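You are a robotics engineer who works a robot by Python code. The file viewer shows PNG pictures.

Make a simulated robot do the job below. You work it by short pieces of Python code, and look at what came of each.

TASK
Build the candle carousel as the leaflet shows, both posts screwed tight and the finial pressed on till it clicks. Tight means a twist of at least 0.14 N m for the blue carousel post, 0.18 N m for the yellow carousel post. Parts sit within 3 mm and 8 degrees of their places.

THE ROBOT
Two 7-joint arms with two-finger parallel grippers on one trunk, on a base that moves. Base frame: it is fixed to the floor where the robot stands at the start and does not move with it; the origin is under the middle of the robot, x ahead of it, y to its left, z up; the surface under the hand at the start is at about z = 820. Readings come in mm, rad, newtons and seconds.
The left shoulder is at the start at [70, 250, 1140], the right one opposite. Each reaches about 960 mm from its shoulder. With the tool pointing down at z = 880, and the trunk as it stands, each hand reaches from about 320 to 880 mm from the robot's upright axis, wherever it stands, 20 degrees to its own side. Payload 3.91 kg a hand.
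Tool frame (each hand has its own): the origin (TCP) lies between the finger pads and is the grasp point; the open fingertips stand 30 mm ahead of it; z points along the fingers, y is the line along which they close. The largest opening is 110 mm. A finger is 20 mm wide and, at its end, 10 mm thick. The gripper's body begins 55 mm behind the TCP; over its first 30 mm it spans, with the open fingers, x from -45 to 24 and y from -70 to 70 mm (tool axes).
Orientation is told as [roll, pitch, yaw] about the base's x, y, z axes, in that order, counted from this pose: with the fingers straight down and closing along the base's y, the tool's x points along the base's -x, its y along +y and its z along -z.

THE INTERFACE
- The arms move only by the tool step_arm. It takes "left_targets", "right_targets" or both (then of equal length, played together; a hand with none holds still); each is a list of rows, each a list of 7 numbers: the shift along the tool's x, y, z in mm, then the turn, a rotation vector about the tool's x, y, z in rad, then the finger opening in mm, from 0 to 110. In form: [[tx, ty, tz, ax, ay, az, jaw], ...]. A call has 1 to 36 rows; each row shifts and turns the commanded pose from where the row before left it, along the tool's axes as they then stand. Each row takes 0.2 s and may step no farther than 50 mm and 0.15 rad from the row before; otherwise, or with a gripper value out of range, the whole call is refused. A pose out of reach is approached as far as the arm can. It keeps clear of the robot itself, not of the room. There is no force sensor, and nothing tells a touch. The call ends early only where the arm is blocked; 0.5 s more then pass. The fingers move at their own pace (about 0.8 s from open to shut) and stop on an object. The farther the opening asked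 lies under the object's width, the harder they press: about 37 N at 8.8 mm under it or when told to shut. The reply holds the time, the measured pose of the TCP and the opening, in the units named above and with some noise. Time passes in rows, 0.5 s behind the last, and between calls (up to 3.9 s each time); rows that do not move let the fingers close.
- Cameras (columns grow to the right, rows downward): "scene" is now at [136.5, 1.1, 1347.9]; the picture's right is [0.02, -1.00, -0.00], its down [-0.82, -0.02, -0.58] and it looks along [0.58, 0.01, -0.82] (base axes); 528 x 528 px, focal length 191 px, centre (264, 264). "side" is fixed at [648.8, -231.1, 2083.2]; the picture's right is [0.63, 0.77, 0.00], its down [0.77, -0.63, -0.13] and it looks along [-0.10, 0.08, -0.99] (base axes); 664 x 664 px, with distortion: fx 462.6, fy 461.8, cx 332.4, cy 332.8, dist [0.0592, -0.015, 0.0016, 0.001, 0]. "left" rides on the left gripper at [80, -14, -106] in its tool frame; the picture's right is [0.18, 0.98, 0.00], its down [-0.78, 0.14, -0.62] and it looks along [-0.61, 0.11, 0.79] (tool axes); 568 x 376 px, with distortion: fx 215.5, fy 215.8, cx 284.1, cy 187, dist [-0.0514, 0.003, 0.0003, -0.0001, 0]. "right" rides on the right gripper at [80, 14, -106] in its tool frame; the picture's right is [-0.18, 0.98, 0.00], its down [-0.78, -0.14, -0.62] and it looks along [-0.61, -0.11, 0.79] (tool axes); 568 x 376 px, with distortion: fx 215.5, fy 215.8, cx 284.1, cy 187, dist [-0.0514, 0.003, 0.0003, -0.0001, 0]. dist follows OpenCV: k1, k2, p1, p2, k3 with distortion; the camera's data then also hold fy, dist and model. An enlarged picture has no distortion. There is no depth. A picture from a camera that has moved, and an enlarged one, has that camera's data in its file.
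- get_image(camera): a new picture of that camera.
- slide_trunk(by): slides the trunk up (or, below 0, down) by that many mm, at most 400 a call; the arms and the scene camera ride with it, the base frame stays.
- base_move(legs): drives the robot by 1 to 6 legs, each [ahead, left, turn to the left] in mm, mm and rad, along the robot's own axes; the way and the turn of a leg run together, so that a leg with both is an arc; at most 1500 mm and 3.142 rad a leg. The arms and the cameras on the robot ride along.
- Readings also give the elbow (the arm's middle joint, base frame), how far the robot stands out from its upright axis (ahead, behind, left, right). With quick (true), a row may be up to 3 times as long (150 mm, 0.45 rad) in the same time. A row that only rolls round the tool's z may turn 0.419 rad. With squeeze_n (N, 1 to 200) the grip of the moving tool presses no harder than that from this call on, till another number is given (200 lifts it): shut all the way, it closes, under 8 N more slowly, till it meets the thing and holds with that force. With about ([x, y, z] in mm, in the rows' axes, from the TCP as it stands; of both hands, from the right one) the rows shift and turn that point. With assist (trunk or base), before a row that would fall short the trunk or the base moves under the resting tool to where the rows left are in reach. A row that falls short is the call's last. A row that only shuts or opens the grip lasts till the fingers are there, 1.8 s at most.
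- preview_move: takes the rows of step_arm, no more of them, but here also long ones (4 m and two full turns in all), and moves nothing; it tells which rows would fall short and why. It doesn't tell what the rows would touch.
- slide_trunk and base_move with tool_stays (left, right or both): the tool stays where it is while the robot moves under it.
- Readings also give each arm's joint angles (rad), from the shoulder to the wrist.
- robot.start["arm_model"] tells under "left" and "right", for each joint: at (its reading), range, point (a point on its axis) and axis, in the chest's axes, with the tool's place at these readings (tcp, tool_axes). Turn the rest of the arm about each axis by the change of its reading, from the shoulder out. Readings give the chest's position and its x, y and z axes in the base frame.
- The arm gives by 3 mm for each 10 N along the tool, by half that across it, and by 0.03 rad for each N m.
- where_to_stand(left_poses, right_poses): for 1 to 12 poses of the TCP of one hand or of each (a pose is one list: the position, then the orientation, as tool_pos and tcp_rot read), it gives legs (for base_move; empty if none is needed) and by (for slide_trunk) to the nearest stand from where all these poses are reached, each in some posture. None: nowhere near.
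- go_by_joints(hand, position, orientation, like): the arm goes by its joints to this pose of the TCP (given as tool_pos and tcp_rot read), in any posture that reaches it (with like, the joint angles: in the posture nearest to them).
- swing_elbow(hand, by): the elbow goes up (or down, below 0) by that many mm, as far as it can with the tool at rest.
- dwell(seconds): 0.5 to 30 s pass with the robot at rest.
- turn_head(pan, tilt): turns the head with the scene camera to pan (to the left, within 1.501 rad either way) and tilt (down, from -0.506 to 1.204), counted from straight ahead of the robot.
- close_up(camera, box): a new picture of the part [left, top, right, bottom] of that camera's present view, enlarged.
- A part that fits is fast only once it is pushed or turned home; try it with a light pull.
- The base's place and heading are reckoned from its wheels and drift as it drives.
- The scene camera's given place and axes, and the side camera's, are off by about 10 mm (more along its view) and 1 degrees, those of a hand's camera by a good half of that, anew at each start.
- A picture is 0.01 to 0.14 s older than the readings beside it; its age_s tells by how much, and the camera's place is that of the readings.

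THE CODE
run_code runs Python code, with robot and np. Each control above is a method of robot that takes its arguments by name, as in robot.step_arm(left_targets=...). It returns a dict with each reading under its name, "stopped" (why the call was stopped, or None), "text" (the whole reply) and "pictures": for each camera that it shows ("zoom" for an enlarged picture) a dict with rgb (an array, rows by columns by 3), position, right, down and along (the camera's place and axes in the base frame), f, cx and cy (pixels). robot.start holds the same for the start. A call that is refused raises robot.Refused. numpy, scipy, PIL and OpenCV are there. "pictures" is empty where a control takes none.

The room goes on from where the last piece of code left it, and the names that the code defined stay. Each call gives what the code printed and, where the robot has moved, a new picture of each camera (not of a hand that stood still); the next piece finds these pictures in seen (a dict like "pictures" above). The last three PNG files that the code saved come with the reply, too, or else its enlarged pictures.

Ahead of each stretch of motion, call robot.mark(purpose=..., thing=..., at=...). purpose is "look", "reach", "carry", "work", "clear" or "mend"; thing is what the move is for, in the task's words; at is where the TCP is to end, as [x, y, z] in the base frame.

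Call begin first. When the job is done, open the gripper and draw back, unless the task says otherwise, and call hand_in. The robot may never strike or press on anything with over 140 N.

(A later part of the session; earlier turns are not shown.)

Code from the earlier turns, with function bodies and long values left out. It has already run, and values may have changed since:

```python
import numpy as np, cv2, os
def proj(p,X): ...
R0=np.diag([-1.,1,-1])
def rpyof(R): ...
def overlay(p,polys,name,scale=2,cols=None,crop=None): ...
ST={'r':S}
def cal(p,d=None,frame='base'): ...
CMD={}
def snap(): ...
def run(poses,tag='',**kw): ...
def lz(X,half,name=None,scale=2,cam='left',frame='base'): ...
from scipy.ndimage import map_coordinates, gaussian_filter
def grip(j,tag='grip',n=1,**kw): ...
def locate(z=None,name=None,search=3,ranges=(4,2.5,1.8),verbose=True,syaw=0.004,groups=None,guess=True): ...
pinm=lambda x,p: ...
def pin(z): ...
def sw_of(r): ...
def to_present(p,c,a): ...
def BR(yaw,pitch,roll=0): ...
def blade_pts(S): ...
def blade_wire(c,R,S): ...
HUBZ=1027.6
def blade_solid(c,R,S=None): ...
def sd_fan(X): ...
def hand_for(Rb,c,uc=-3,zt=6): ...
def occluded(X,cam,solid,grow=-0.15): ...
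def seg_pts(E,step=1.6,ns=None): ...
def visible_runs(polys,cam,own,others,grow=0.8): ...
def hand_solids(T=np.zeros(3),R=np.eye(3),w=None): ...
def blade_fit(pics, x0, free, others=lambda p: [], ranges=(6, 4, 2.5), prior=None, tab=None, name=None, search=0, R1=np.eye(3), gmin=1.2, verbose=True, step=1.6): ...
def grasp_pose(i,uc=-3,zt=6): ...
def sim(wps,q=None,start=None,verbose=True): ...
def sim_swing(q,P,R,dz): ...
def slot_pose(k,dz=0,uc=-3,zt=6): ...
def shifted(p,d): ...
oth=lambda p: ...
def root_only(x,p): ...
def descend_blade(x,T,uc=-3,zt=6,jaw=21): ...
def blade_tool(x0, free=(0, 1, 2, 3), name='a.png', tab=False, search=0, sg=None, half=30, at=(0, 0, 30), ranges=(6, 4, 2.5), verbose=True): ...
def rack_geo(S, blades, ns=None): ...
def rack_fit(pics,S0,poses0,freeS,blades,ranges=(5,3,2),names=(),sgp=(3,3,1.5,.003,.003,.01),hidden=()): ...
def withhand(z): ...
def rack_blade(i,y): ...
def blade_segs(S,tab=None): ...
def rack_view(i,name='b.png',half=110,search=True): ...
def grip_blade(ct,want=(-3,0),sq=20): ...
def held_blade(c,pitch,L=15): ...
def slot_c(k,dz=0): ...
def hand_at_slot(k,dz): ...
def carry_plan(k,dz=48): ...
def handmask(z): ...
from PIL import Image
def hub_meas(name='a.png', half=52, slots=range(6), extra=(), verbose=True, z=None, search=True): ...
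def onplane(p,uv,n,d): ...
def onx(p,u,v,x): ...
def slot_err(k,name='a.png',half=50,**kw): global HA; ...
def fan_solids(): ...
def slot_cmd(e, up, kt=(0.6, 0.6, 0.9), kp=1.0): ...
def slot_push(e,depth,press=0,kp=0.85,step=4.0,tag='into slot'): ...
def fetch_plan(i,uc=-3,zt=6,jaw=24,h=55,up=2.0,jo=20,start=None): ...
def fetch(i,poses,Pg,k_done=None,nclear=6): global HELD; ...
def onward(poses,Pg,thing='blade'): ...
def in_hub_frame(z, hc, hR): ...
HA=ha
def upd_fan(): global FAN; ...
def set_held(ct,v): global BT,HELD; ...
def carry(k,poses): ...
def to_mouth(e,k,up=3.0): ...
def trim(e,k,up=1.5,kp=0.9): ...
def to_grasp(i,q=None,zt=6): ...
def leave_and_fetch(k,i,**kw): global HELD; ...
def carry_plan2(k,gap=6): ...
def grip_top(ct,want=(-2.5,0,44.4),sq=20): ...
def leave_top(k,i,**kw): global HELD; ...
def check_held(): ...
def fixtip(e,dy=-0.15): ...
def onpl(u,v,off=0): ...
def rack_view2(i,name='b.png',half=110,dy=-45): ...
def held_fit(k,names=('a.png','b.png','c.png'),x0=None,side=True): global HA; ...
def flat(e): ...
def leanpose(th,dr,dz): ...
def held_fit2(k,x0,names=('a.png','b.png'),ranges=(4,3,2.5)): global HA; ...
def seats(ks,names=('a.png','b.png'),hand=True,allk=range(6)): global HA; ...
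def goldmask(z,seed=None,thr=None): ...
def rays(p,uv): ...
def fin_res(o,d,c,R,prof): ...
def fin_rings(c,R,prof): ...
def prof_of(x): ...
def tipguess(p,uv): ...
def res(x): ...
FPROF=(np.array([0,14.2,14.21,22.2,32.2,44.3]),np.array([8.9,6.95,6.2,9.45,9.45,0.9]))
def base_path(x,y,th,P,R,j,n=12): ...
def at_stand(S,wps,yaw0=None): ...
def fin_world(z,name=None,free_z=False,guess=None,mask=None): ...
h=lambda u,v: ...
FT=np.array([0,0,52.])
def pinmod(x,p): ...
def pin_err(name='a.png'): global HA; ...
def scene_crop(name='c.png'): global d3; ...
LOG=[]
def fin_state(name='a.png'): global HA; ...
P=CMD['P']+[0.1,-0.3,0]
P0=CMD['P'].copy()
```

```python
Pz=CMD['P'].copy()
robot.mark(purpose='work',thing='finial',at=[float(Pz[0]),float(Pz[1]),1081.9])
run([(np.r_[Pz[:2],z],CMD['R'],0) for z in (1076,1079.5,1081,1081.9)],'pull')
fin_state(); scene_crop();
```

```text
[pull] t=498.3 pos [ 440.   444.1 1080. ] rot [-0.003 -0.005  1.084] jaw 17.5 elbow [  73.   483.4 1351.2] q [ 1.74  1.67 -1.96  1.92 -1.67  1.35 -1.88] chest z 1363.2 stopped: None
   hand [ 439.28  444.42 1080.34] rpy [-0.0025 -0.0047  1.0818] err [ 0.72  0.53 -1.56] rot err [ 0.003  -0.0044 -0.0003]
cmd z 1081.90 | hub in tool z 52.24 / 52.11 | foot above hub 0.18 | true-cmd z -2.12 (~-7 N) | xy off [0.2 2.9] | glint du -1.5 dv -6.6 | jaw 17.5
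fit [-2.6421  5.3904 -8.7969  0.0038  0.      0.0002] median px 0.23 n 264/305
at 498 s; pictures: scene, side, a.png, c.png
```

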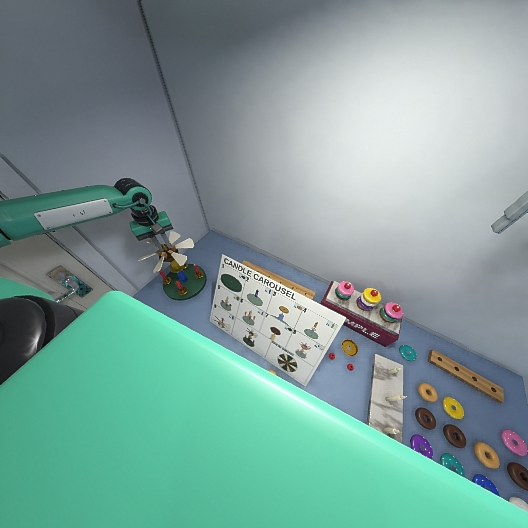

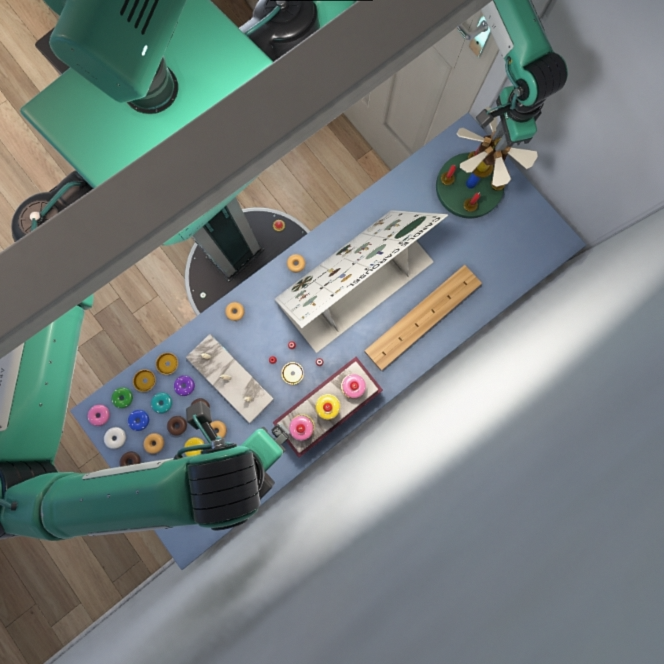

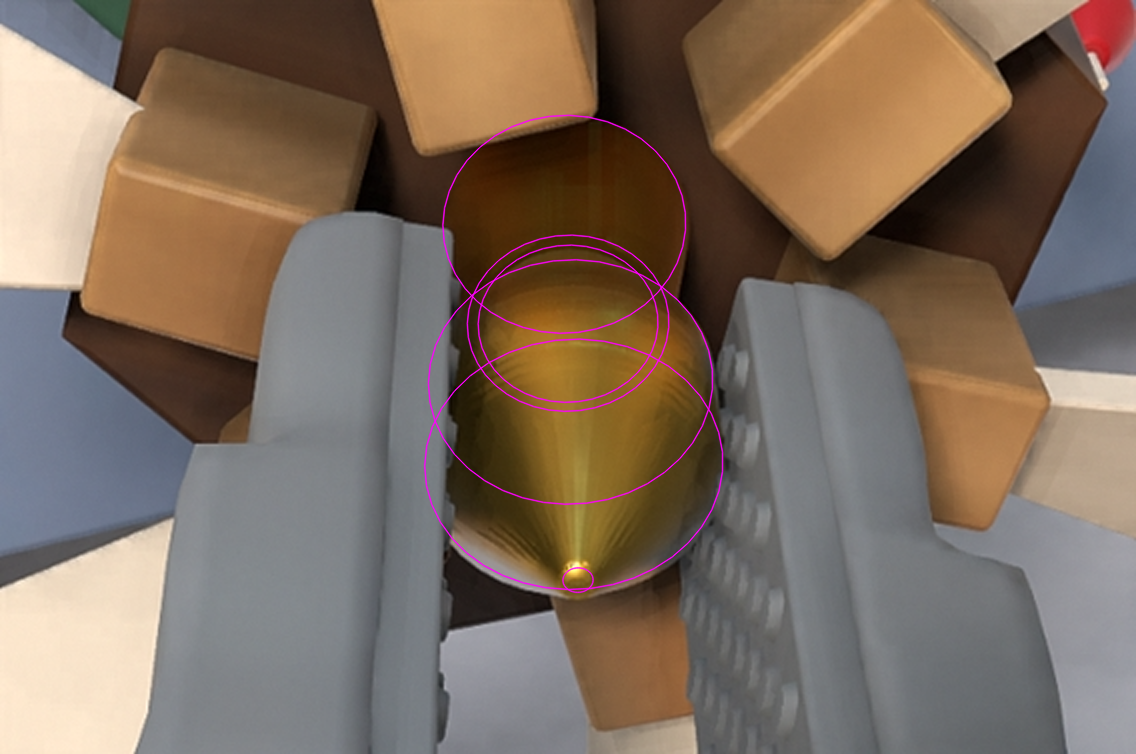

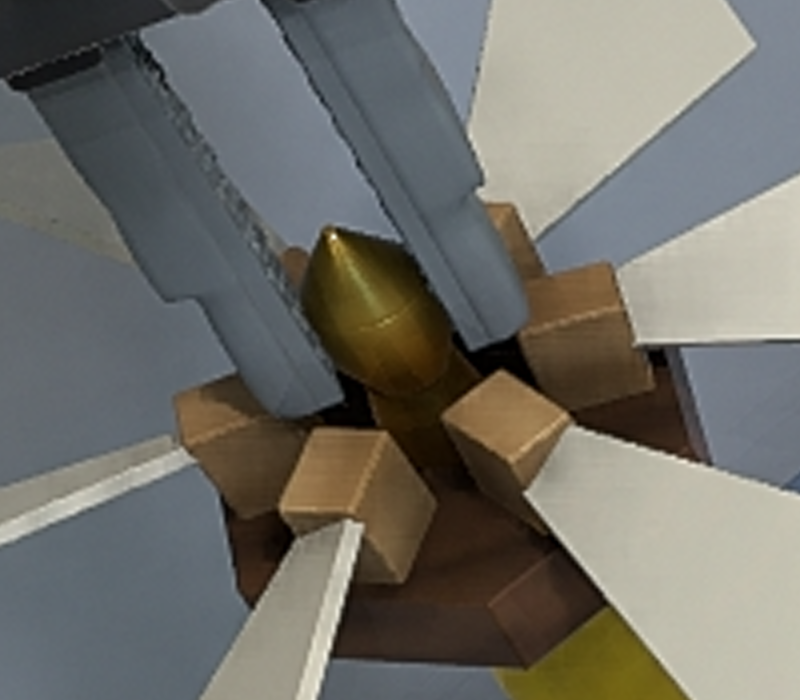

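```python
for e in LOG[-12:]:
    if isinstance(e[1],dict): print(e[0],e[1]['t'],e[1]['left_tool_pos'],e[1]['left_tcp_rot'])
    else: print(e)
print(CMD['P'],rpyof(CMD['R']))
```

```text
(np.float64(1086.6569188883882), np.float64(59.104612883328834))
press 496.6 [440.0, 443.9, 1080.0] [-0.002, -0.007, 1.084]
(np.float64(1077.6569188883882), np.float64(52.13670139957911))
(np.float64(1077.6569188883882), np.float64(52.138973388695945))
press 497.3 [440.0, 443.9, 1080.0] [-0.002, -0.008, 1.084]
(np.float64(1072.1569188883882), np.float64(52.13542314981075))
pull 498.3 [440.0, 444.1, 1080.0] [-0.003, -0.005, 1.084]
(np.float64(1081.9), np.float64(52.17730022839399))
[ 438.57  443.88 1081.9 ] [0.   0.   1.08]
at 498 s; pictures: none, as the robot has not moved
```

```python
Pz=CMD['P']+[0.9,0.4,0]
robot.mark(purpose='work',thing='finial',at=[float(Pz[0]),float(Pz[1]),1083.0])
run([(np.r_[Pz[:2],z],CMD['R'],0) for z in (1082.4,1083.0)],'pull')
fin_state(); scene_crop();
```

```text
[pull] t=499.2 pos [ 440.4  443.6 1085.2] rot [-0.003 -0.003  1.082] jaw 17.5 elbow [  73.   483.4 1351.2] q [ 1.74  1.68 -1.96  1.92 -1.67  1.36 -1.89] chest z 1362.8 stopped: None
   hand [ 439.05  443.05 1084.88] rpy [-0.0022 -0.0039  1.0814] err [-0.42 -1.24  1.88] rot err [ 0.0024 -0.0037 -0.0007]
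cmd z 1083.00 | hub in tool z 55.42 / 55.46 | foot above hub 3.44 | true-cmd z 0.04 (~0 N) | xy off [-0.2  2.6] | glint du -1.5 dv -6.6 | jaw 17.5
fit [-2.6473  5.2154 -8.6888  0.0043 -0.0002  0.0001] median px 0.21 n 264/305
at 499 s; pictures: scene, left, side, a.png, c.png
```

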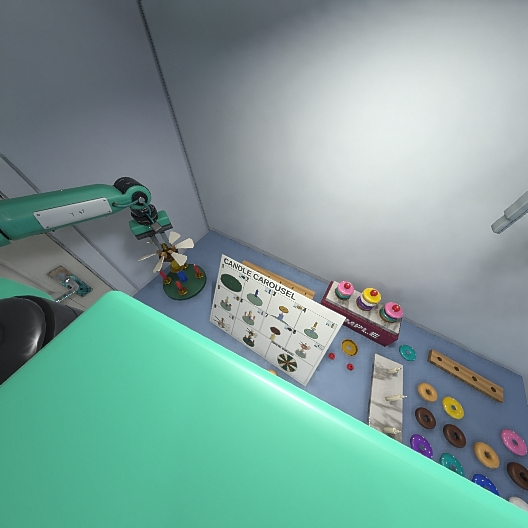

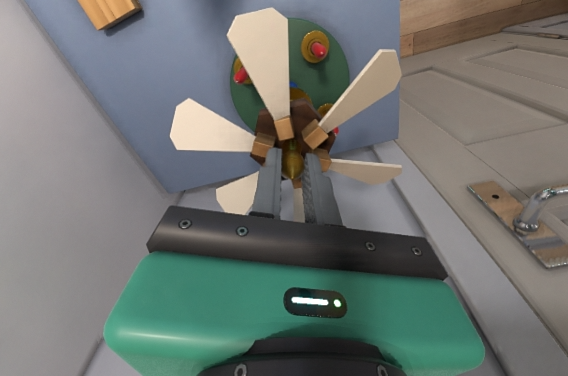

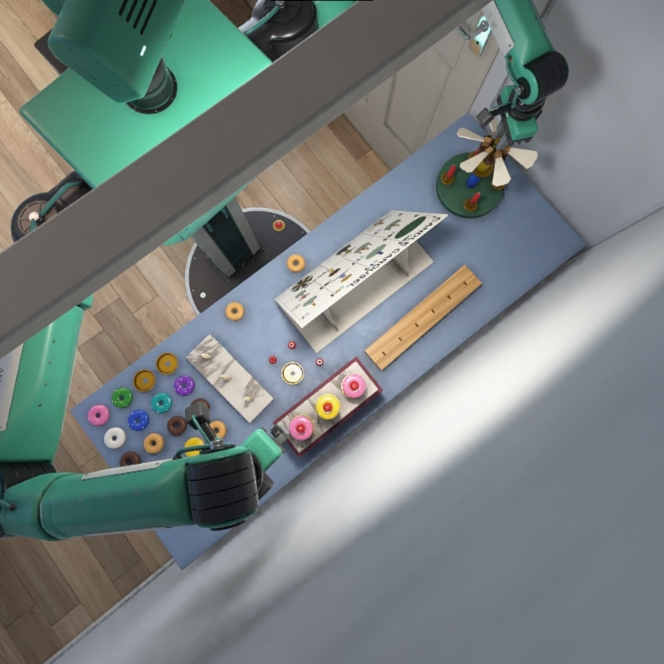

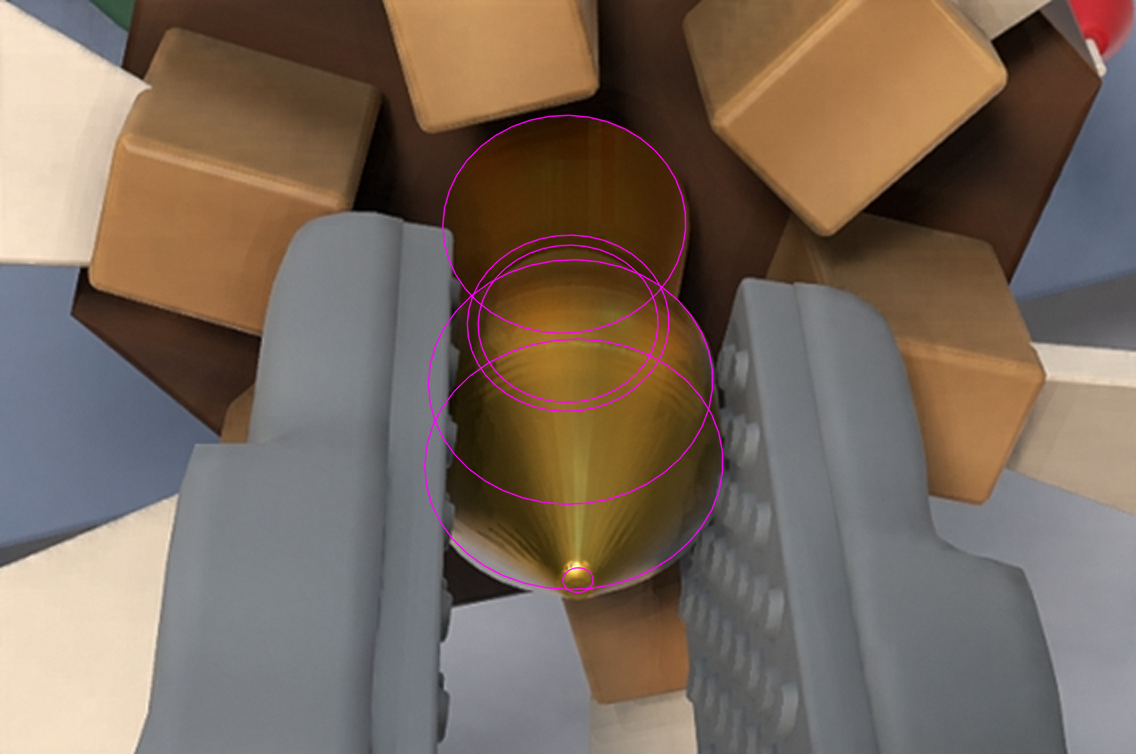

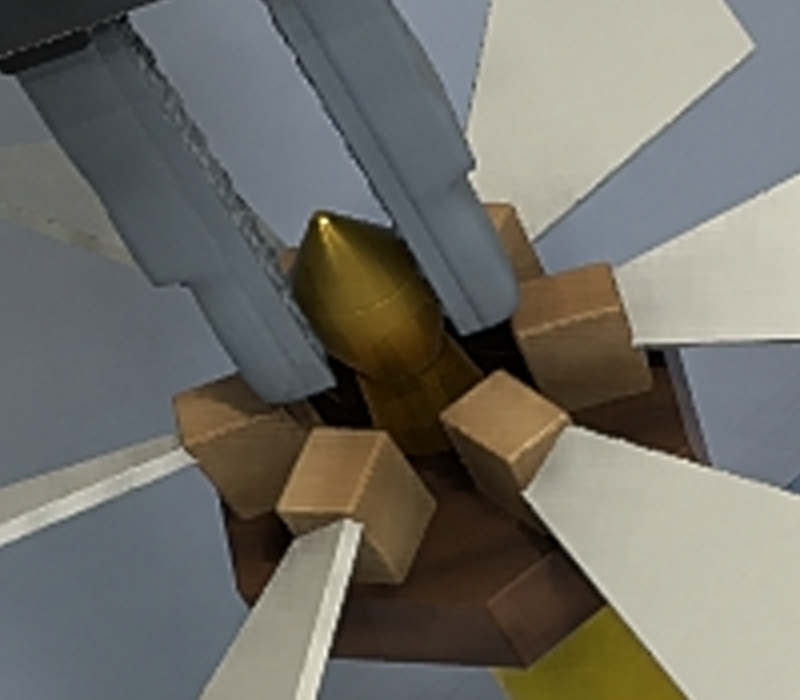

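```python
print(FPROF, FT)
pin_err()
```

```text
(array([ 0.  , 14.2 , 14.21, 22.2 , 32.2 , 44.3 ]), array([8.9 , 6.95, 6.2 , 9.45, 9.45, 0.9 ])) [ 0.  0. 52.]
  true hand [ 439.22  446.75 1083.02]  minus cmd [-0.24  2.47  0.02] rot-cmd [ 0.0013 -0.0037 -0.004 ] | fit z 839.86 tilt 0.0011 0.0000
fit [ 0.3986  0.328  55.4744 -0.6216 -0.003   0.001 ] median px 0.11 n 40/104
  hub in tool [ 0.4   0.33 55.47] vs locate [-0.43  0.14  0.05] HA 26.15
  foot from pin tip (base axes): locate [ 0.54  0.63 -8.27] hub [ 0.61  0.46 -8.22] | lean mrad [ 1.3 -3.7  0. ]
at 499 s; pictures: a.png
```

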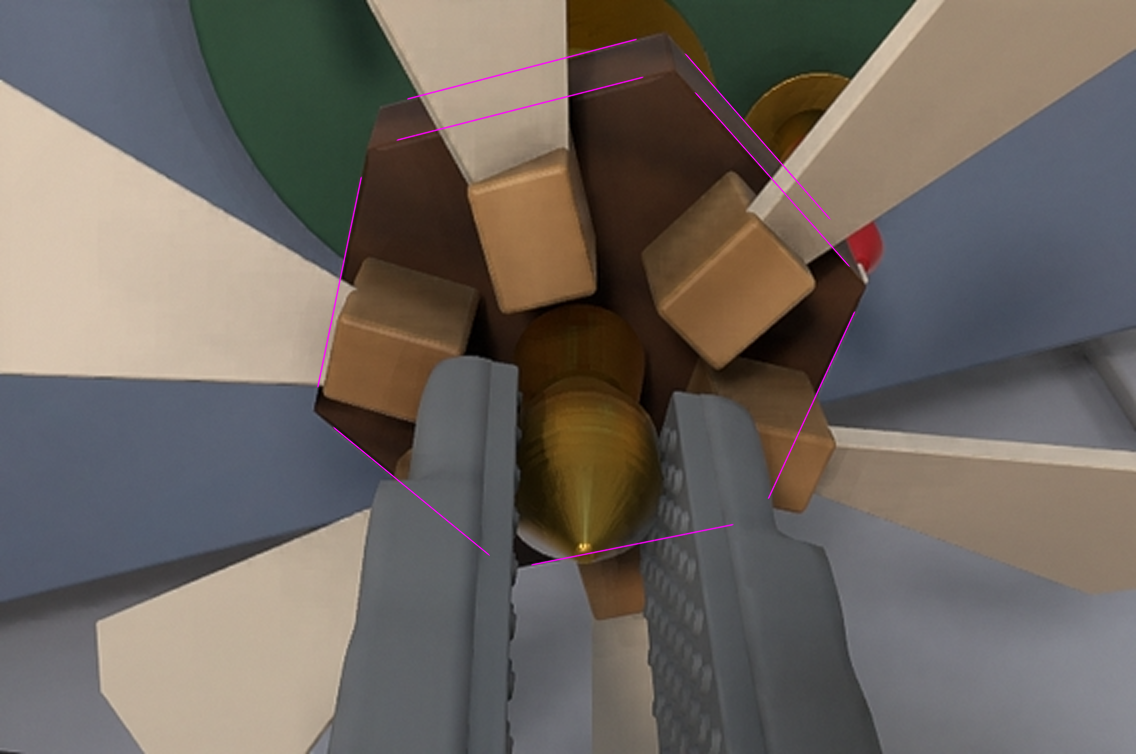

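```python
XY=CMD['P'][:2]-[0.55,0.5]
robot.mark(purpose='work',thing='finial',at=[float(XY[0]),float(XY[1]),1101.0])
run([(np.r_[XY,z],CMD['R'],0) for z in (1088,1096,1101)],'lift clear')
o=pin_err(); fin_state('b.png'); scene_crop();
```

```text
[lift clear] t=500.2 pos [ 441.4  443.5 1101.2] rot [-0.003 -0.003  1.082] jaw 17.5 elbow [  71.6  484.1 1351.2] q [ 1.75  1.68 -1.92  1.93 -1.66  1.41 -1.89] chest z 1362.8 stopped: None
   hand [ 439.21  443.24 1100.12] rpy [-0.0017 -0.0043  1.0829] err [ 0.29 -0.54 -0.88] rot err [ 0.003  -0.0035  0.0008]
  true hand [ 439.61  445.91 1100.7 ]  minus cmd [ 0.69  2.13 -0.3 ] rot-cmd [ 0.0018 -0.0034 -0.0035] | fit z 837.42 tilt 0.0012 -0.0001
fit [ 0.0988  0.9414 73.0387 -0.6218 -0.0022  0.002 ] median px 0.11 n 40/104
  hub in tool [ 0.1   0.94 73.04] vs locate [-0.24  0.01 -0.06] HA 26.17
  foot from pin tip (base axes): locate [ 0.91 -0.18  9.4 ] hub [ 0.95 -0.13  9.34] | lean mrad [ 1.8 -3.4  0. ]
cmd z 1101.00 | hub in tool z 73.07 / 73.12 | foot above hub 21.09 | true-cmd z -0.31 (~-1 N) | xy off [0.7 2.1] | glint du -1.5 dv -6.6 | jaw 17.5
fit [-2.6558  5.4606 -8.9125  0.0045 -0.0007  0.0001] median px 0.23 n 265/305
at 500 s; pictures: scene, left, side, a.png, b.png, c.png
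```

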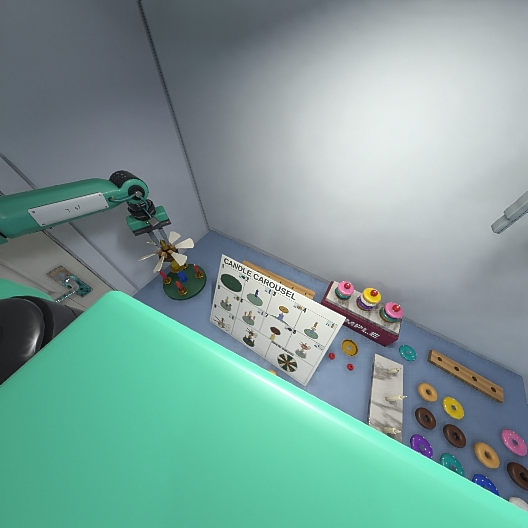

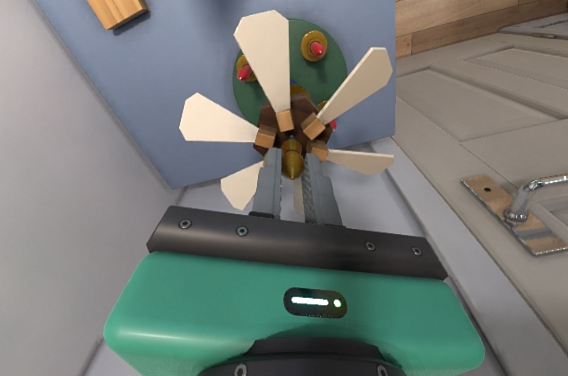

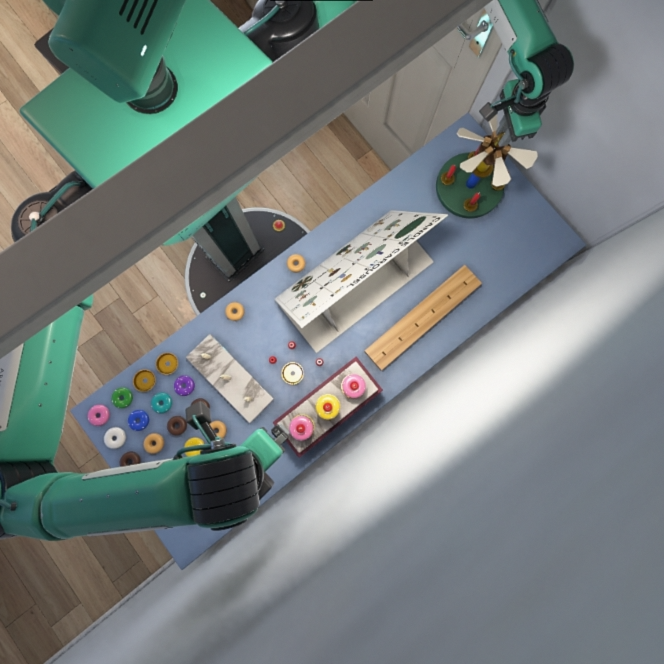

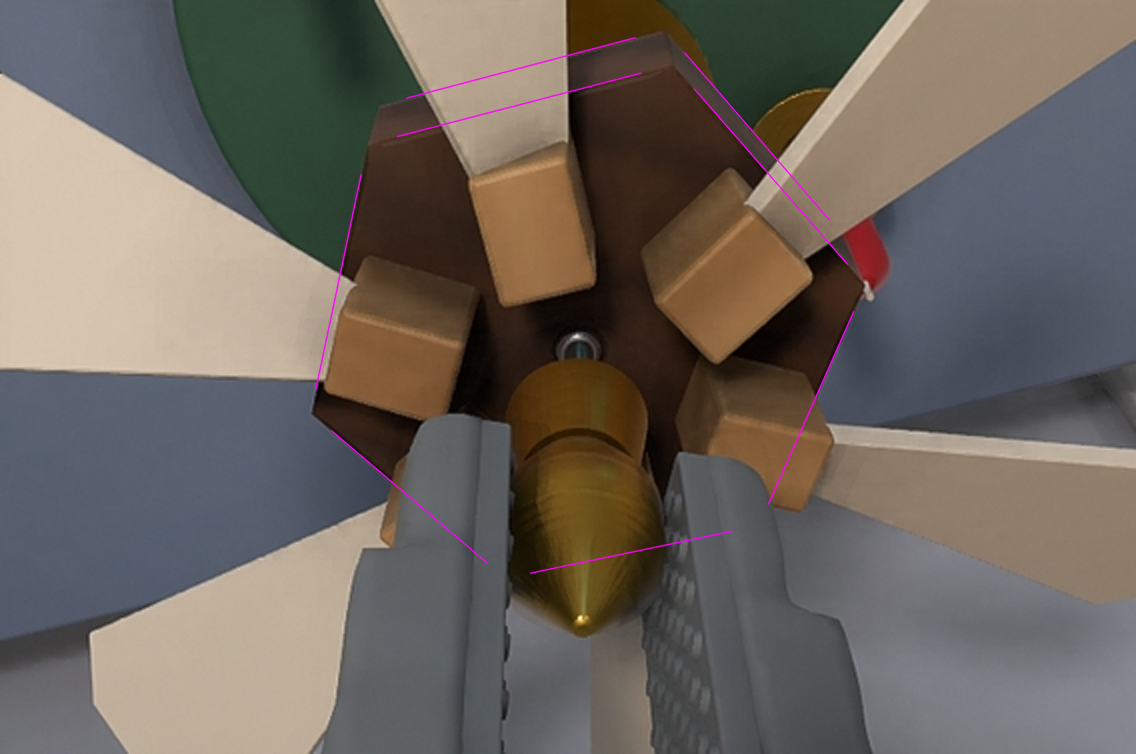

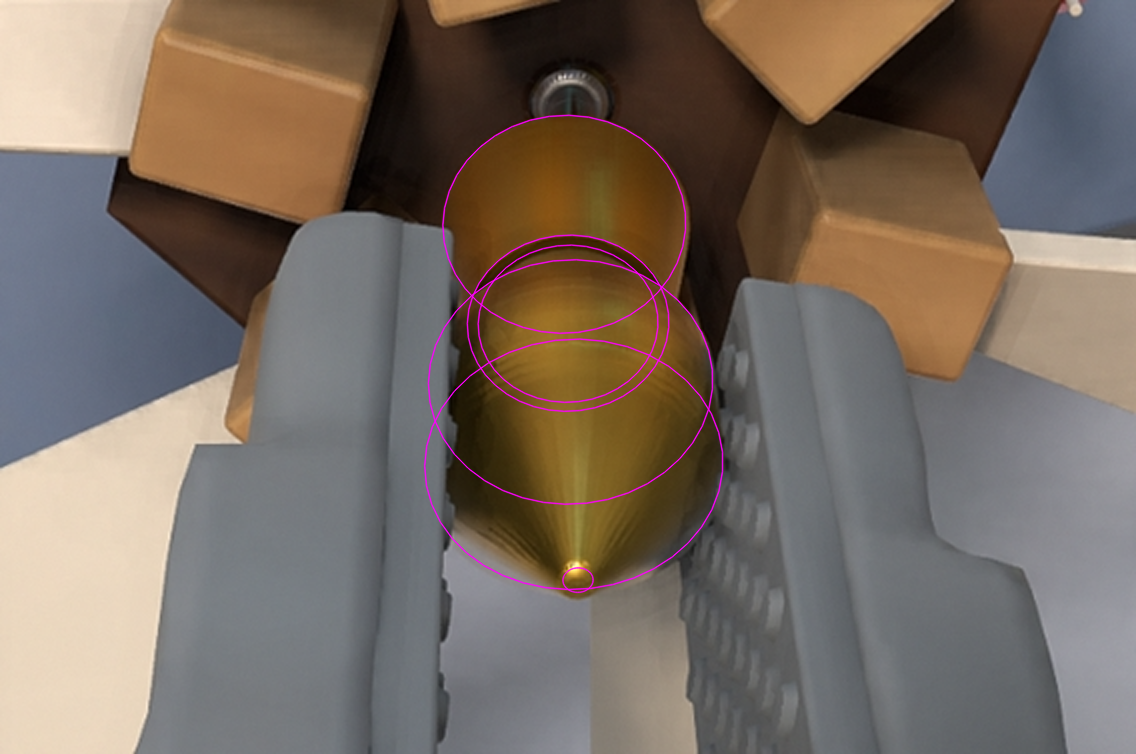

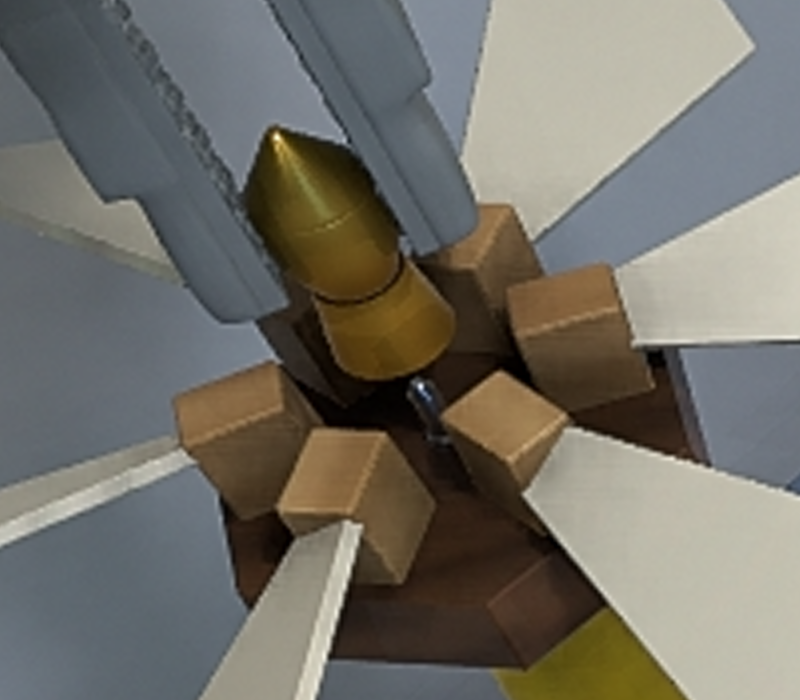

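```python
XY=np.array([438.5,443.85])
robot.mark(purpose='work',thing='finial',at=[float(XY[0]),float(XY[1]),1086.0])
run([(np.r_[XY,z],CMD['R'],0) for z in (1096,1092,1089,1086)],'onto pin')
o=pin_err(None); fin_state('a.png'); scene_crop();
```

```text
[onto pin] t=501.4 pos [ 440.   444.1 1085.1] rot [-0.001 -0.003  1.082] jaw 17.5 elbow [  72.3  485.4 1350.8] q [ 1.72  1.68 -1.94  1.92 -1.67  1.37 -1.88] chest z 1362.8 stopped: None
   hand [ 440.01  442.73 1085.31] rpy [-0.0037 -0.0033  1.082 ] err [ 1.51 -1.12 -0.69] rot err [ 0.0012 -0.0048 -0.0001]
  true hand [ 438.63  447.23 1085.24]  minus cmd [ 0.13  3.38 -0.76] rot-cmd [-0.0006 -0.0035 -0.0026] | fit z 838.07 tilt 0.0017 -0.0012
fit [ 0.1887  0.1316 57.7144 -0.6221 -0.0028 -0.    ] median px 0.07 n 40/104
  hub in tool [ 0.19  0.13 57.71] vs locate [-0.68  0.65  0.07] HA 26.21
  foot from pin tip (base axes): locate [-0.06  1.02 -6.06] hub [ 0.33  0.37 -5.98] | lean mrad [-0.6 -3.5  0. ]
cmd z 1086.00 | hub in tool z 57.82 / 57.69 | foot above hub 5.75 | true-cmd z -0.65 (~-2 N) | xy off [0.1 3.4] | glint du -1.5 dv -6.6 | jaw 17.5
fit [-2.6357  5.5081 -8.924   0.0046 -0.0008 -0.0002] median px 0.18 n 264/305
at 501 s; pictures: scene, left, side, a.png, c.png
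```

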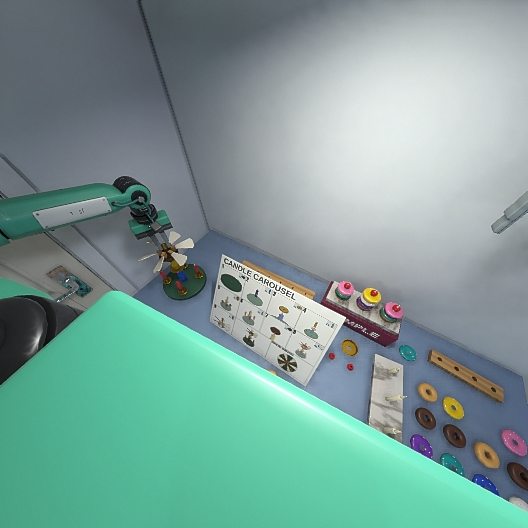

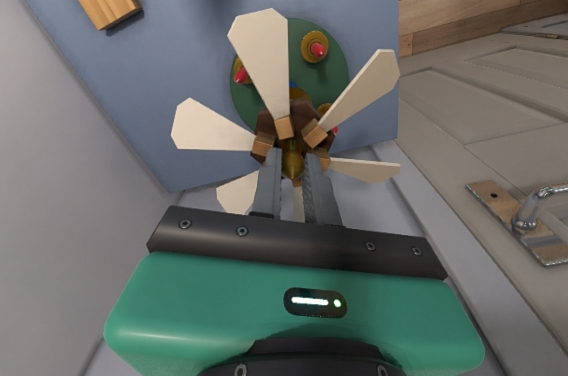

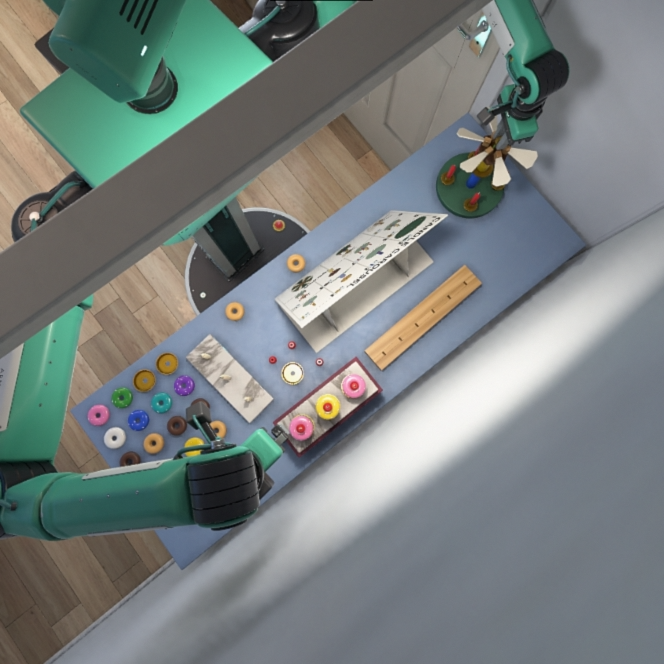

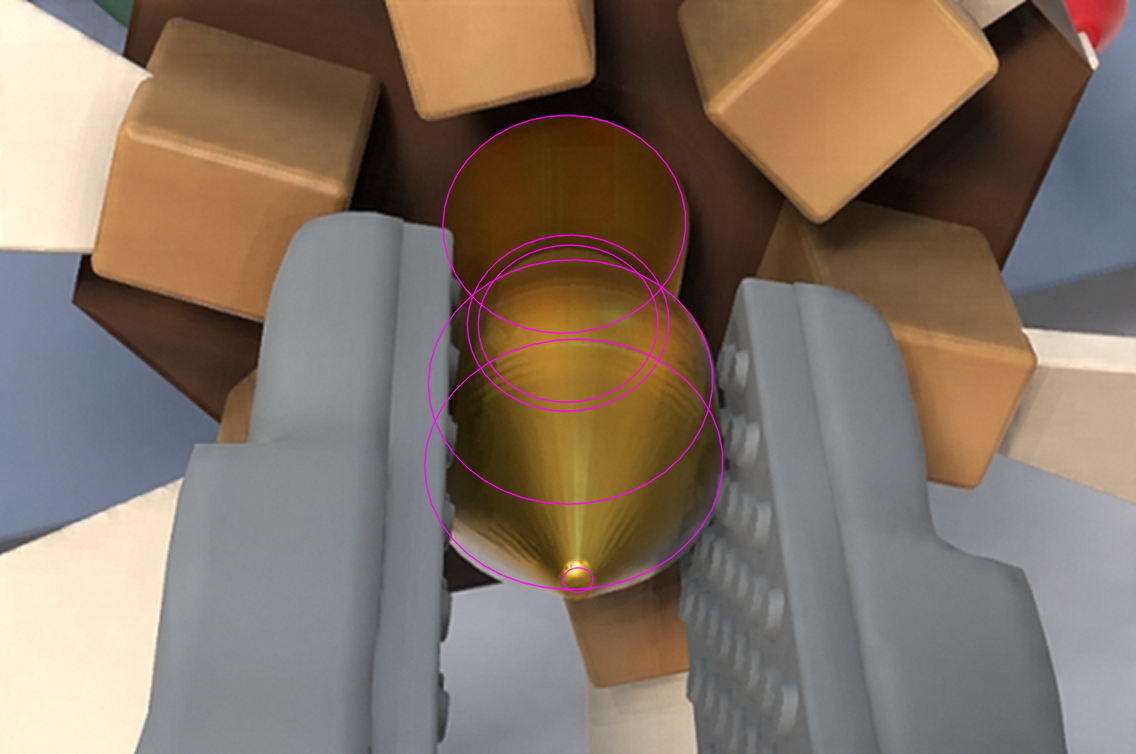

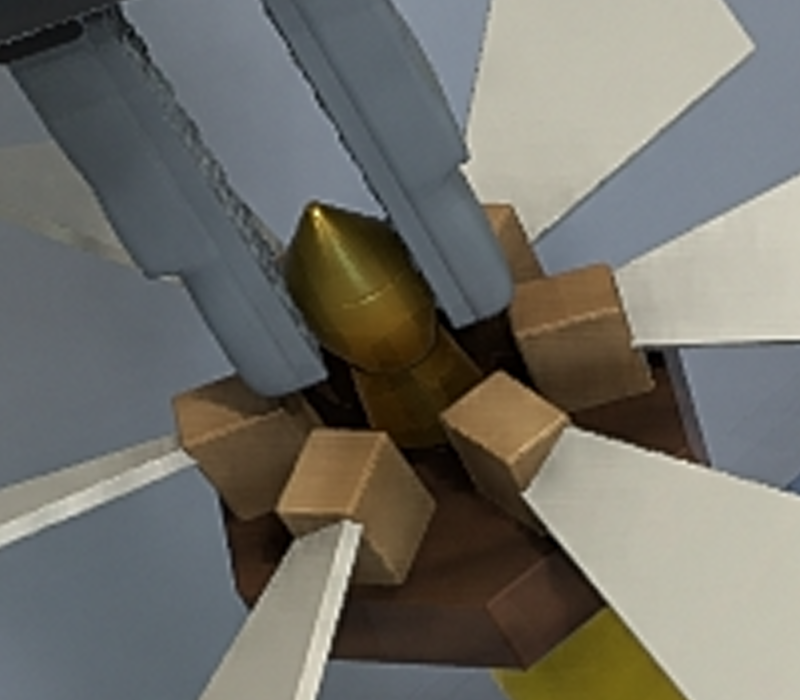

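```python
robot.mark(purpose='work',thing='finial',at=[float(XY[0]),float(XY[1]),1069.7])
run([(np.r_[XY,z],CMD['R'],0) for z in (1083,1080,1077,1074,1071.5,1069.7)],'press home')
fin_state('a.png'); scene_crop();
```

```text
[press home] t=502.8 pos [ 440.9  443.4 1080. ] rot [-0.005 -0.008  1.084] jaw 17.5 elbow [  78.2  488.7 1355.7] q [ 1.71  1.67 -1.94  1.91 -1.67  1.34 -1.88] chest z 1363.3 stopped: None
   hand [ 438.88  443.38 1079.68] rpy [-0.0041 -0.0104  1.0823] err [ 0.38 -0.47  9.98] rot err [ 0.0072 -0.0085  0.0001]
cmd z 1069.70 | hub in tool z 52.18 / 51.88 | foot above hub 0.03 | true-cmd z 9.93 (~33 N) | xy off [0.1 2.3] | glint du -2.5 dv -5.6 | jaw 17.5
fit [-2.4854  5.6756 -8.8067  0.0019  0.0007 -0.0001] median px 0.23 n 260/305
at 503 s; pictures: scene, left, side, a.png, c.png
```

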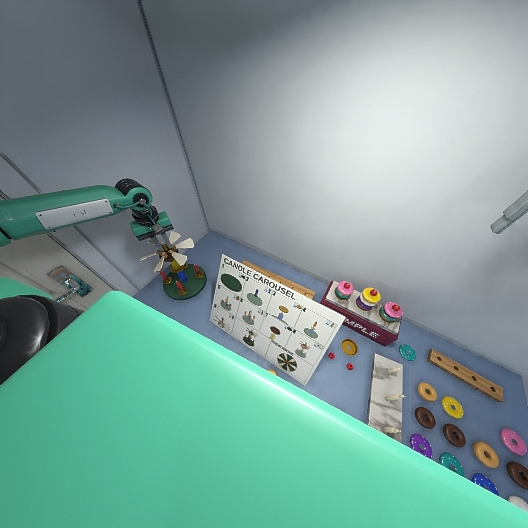

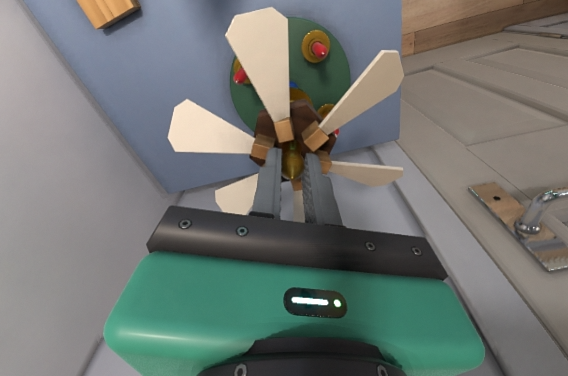

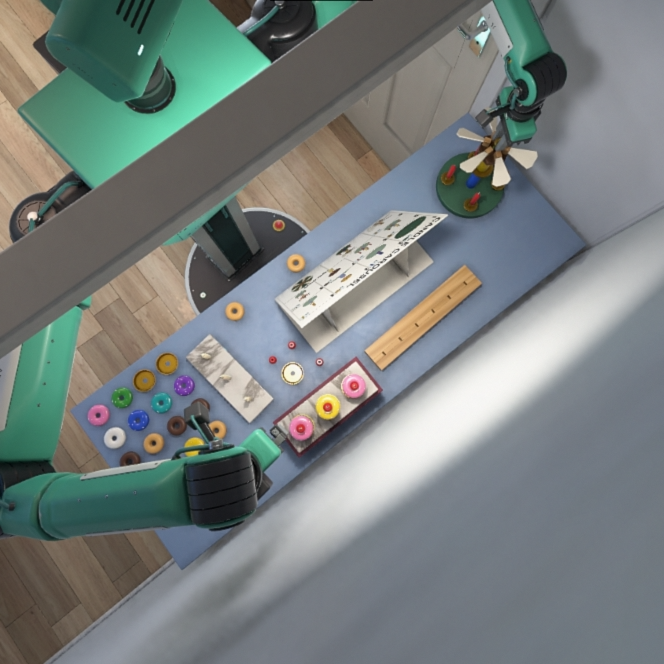

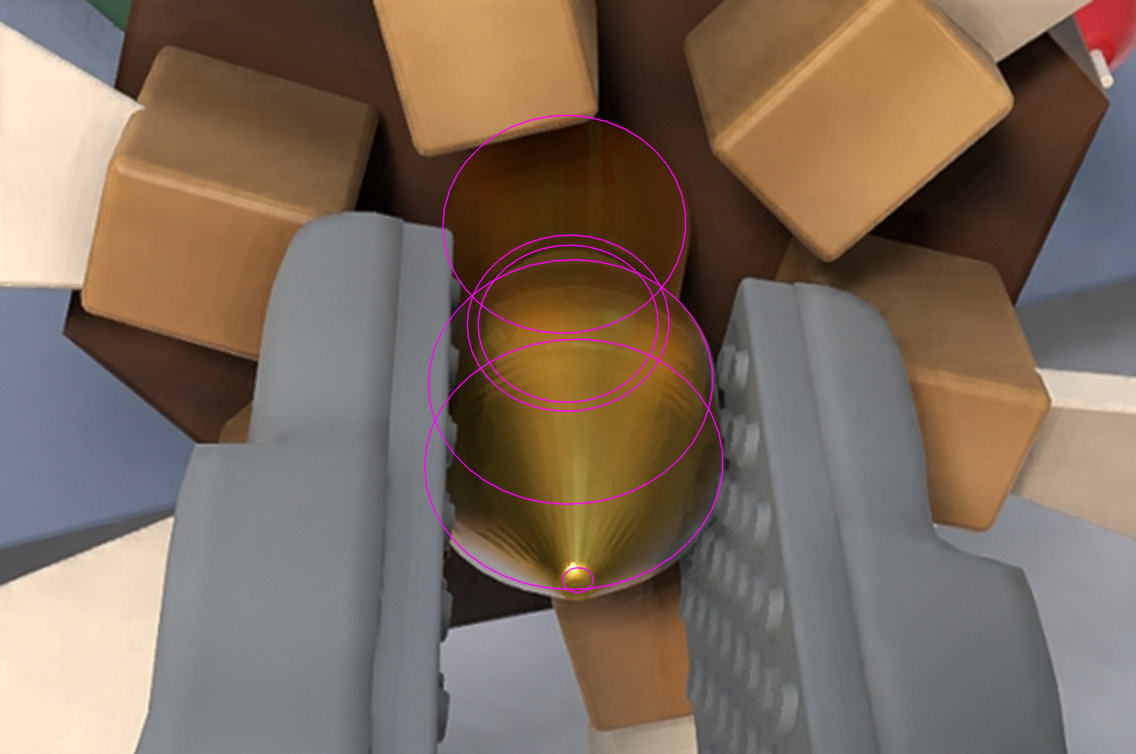

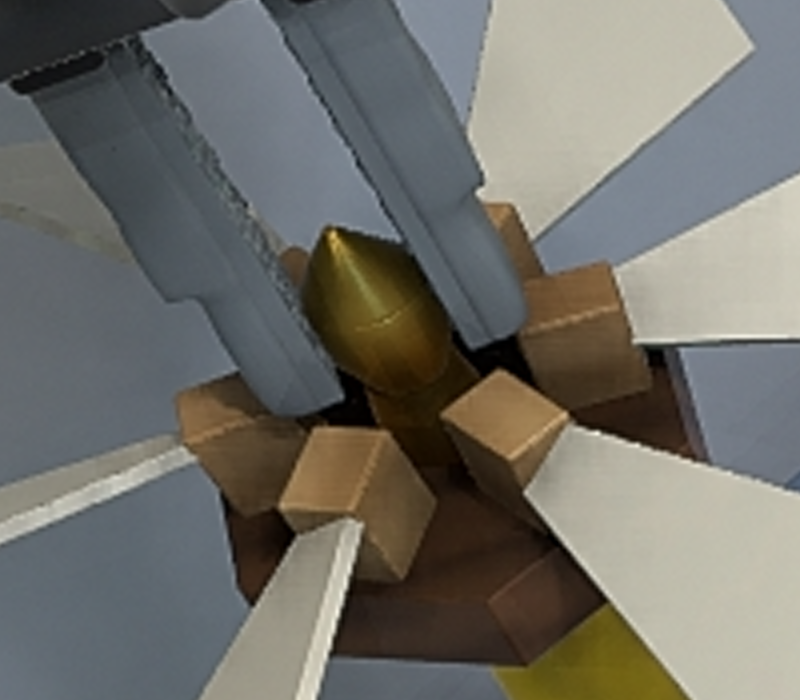

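```python
robot.mark(purpose='work',thing='finial',at=[float(XY[0]),float(XY[1]),1081.4])
run([(np.r_[XY,z],CMD['R'],0) for z in (1073,1077,1079.5,1080.7,1081.4,1081.4,1081.4,1081.4,1081.4)],'light pull')
fin_state('a.png'); scene_crop();
```

```text
[light pull] t=504.7 pos [ 439.5  444.9 1080.7] rot [-0.006 -0.006  1.084] jaw 17.4 elbow [  73.1  485.2 1352.4] q [ 1.7   1.68 -1.94  1.92 -1.67  1.35 -1.88] chest z 1363.9 stopped: None
   hand [ 439.36  443.97 1080.55] rpy [-0.0068 -0.0043  1.0819] err [ 0.86  0.12 -0.85] rot err [ 0.0006 -0.008  -0.0002]
cmd z 1081.40 | hub in tool z 52.19 / 52.11 | foot above hub 0.15 | true-cmd z -1.65 (~-5 N) | xy off [-0.   3.5] | glint du -2.5 dv -5.6 | jaw 17.4
fit [-2.587   5.329  -8.8063  0.0047  0.0003  0.0001] median px 0.20 n 261/305
at 505 s; pictures: scene, side, a.png, c.png
```

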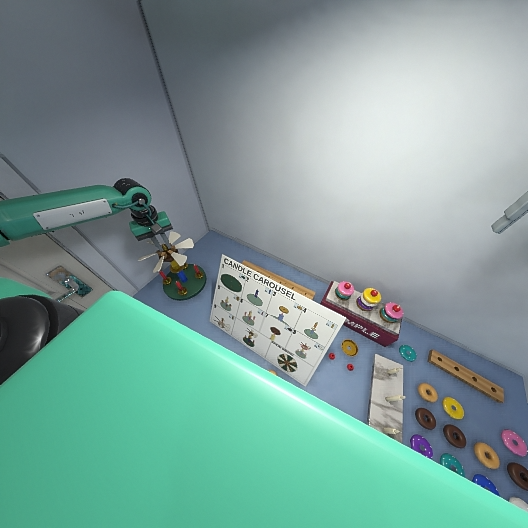

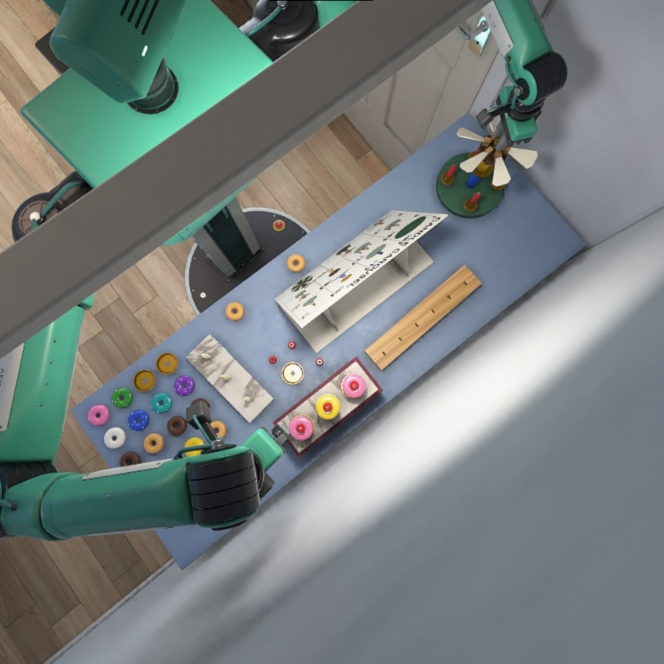

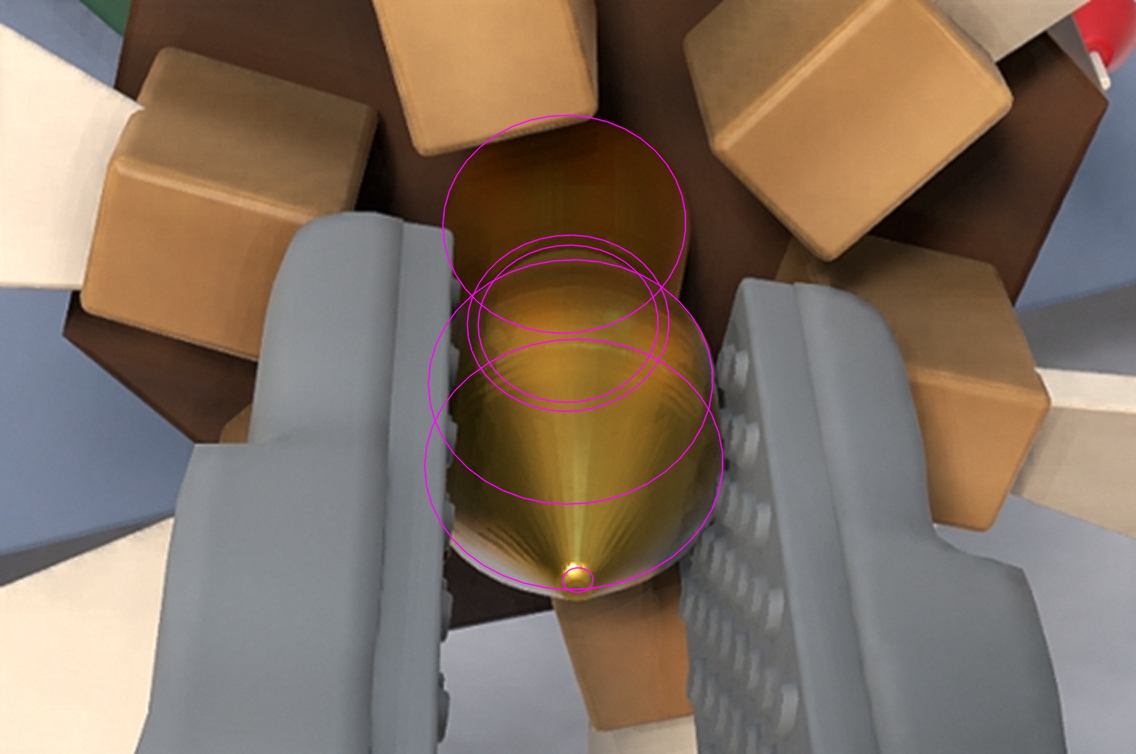

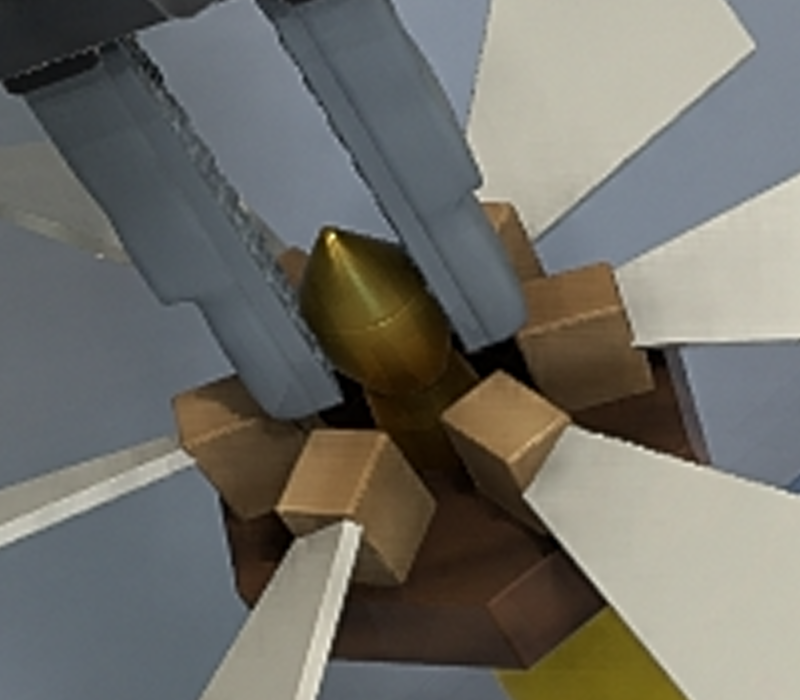

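```python
robot.mark(purpose='clear',thing='finial',at=[float(x) for x in CMD['P']])
grip(30,'let go'); HELD=[]
fin_state('a.png'); scene_crop();
```

```text
[let go] t=505.8 pos [ 439.3  443.5 1082.2] rot [-0.006 -0.005  1.084] jaw 30.3 elbow [  73.1  485.2 1352.4] q [ 1.71  1.68 -1.93  1.92 -1.67  1.35 -1.88] chest z 1363.2 stopped: None
   hand [ 439.    443.67 1083.12] rpy [-0.0061 -0.0038  1.0828] err [ 0.5  -0.18  1.72] rot err [ 0.0004 -0.0072  0.0007]
cmd z 1081.40 | hub in tool z 54.23 / 54.26 | foot above hub 2.25 | true-cmd z 0.45 (~1 N) | xy off [-0.1  2.6] | glint du -4.5 dv -10.6 | jaw 30.3
fit [-2.5936  5.4487 -8.8709  0.0038 -0.0004  0.    ] median px 0.22 n 266/305
at 506 s; pictures: scene, left, side, a.png, c.png
```

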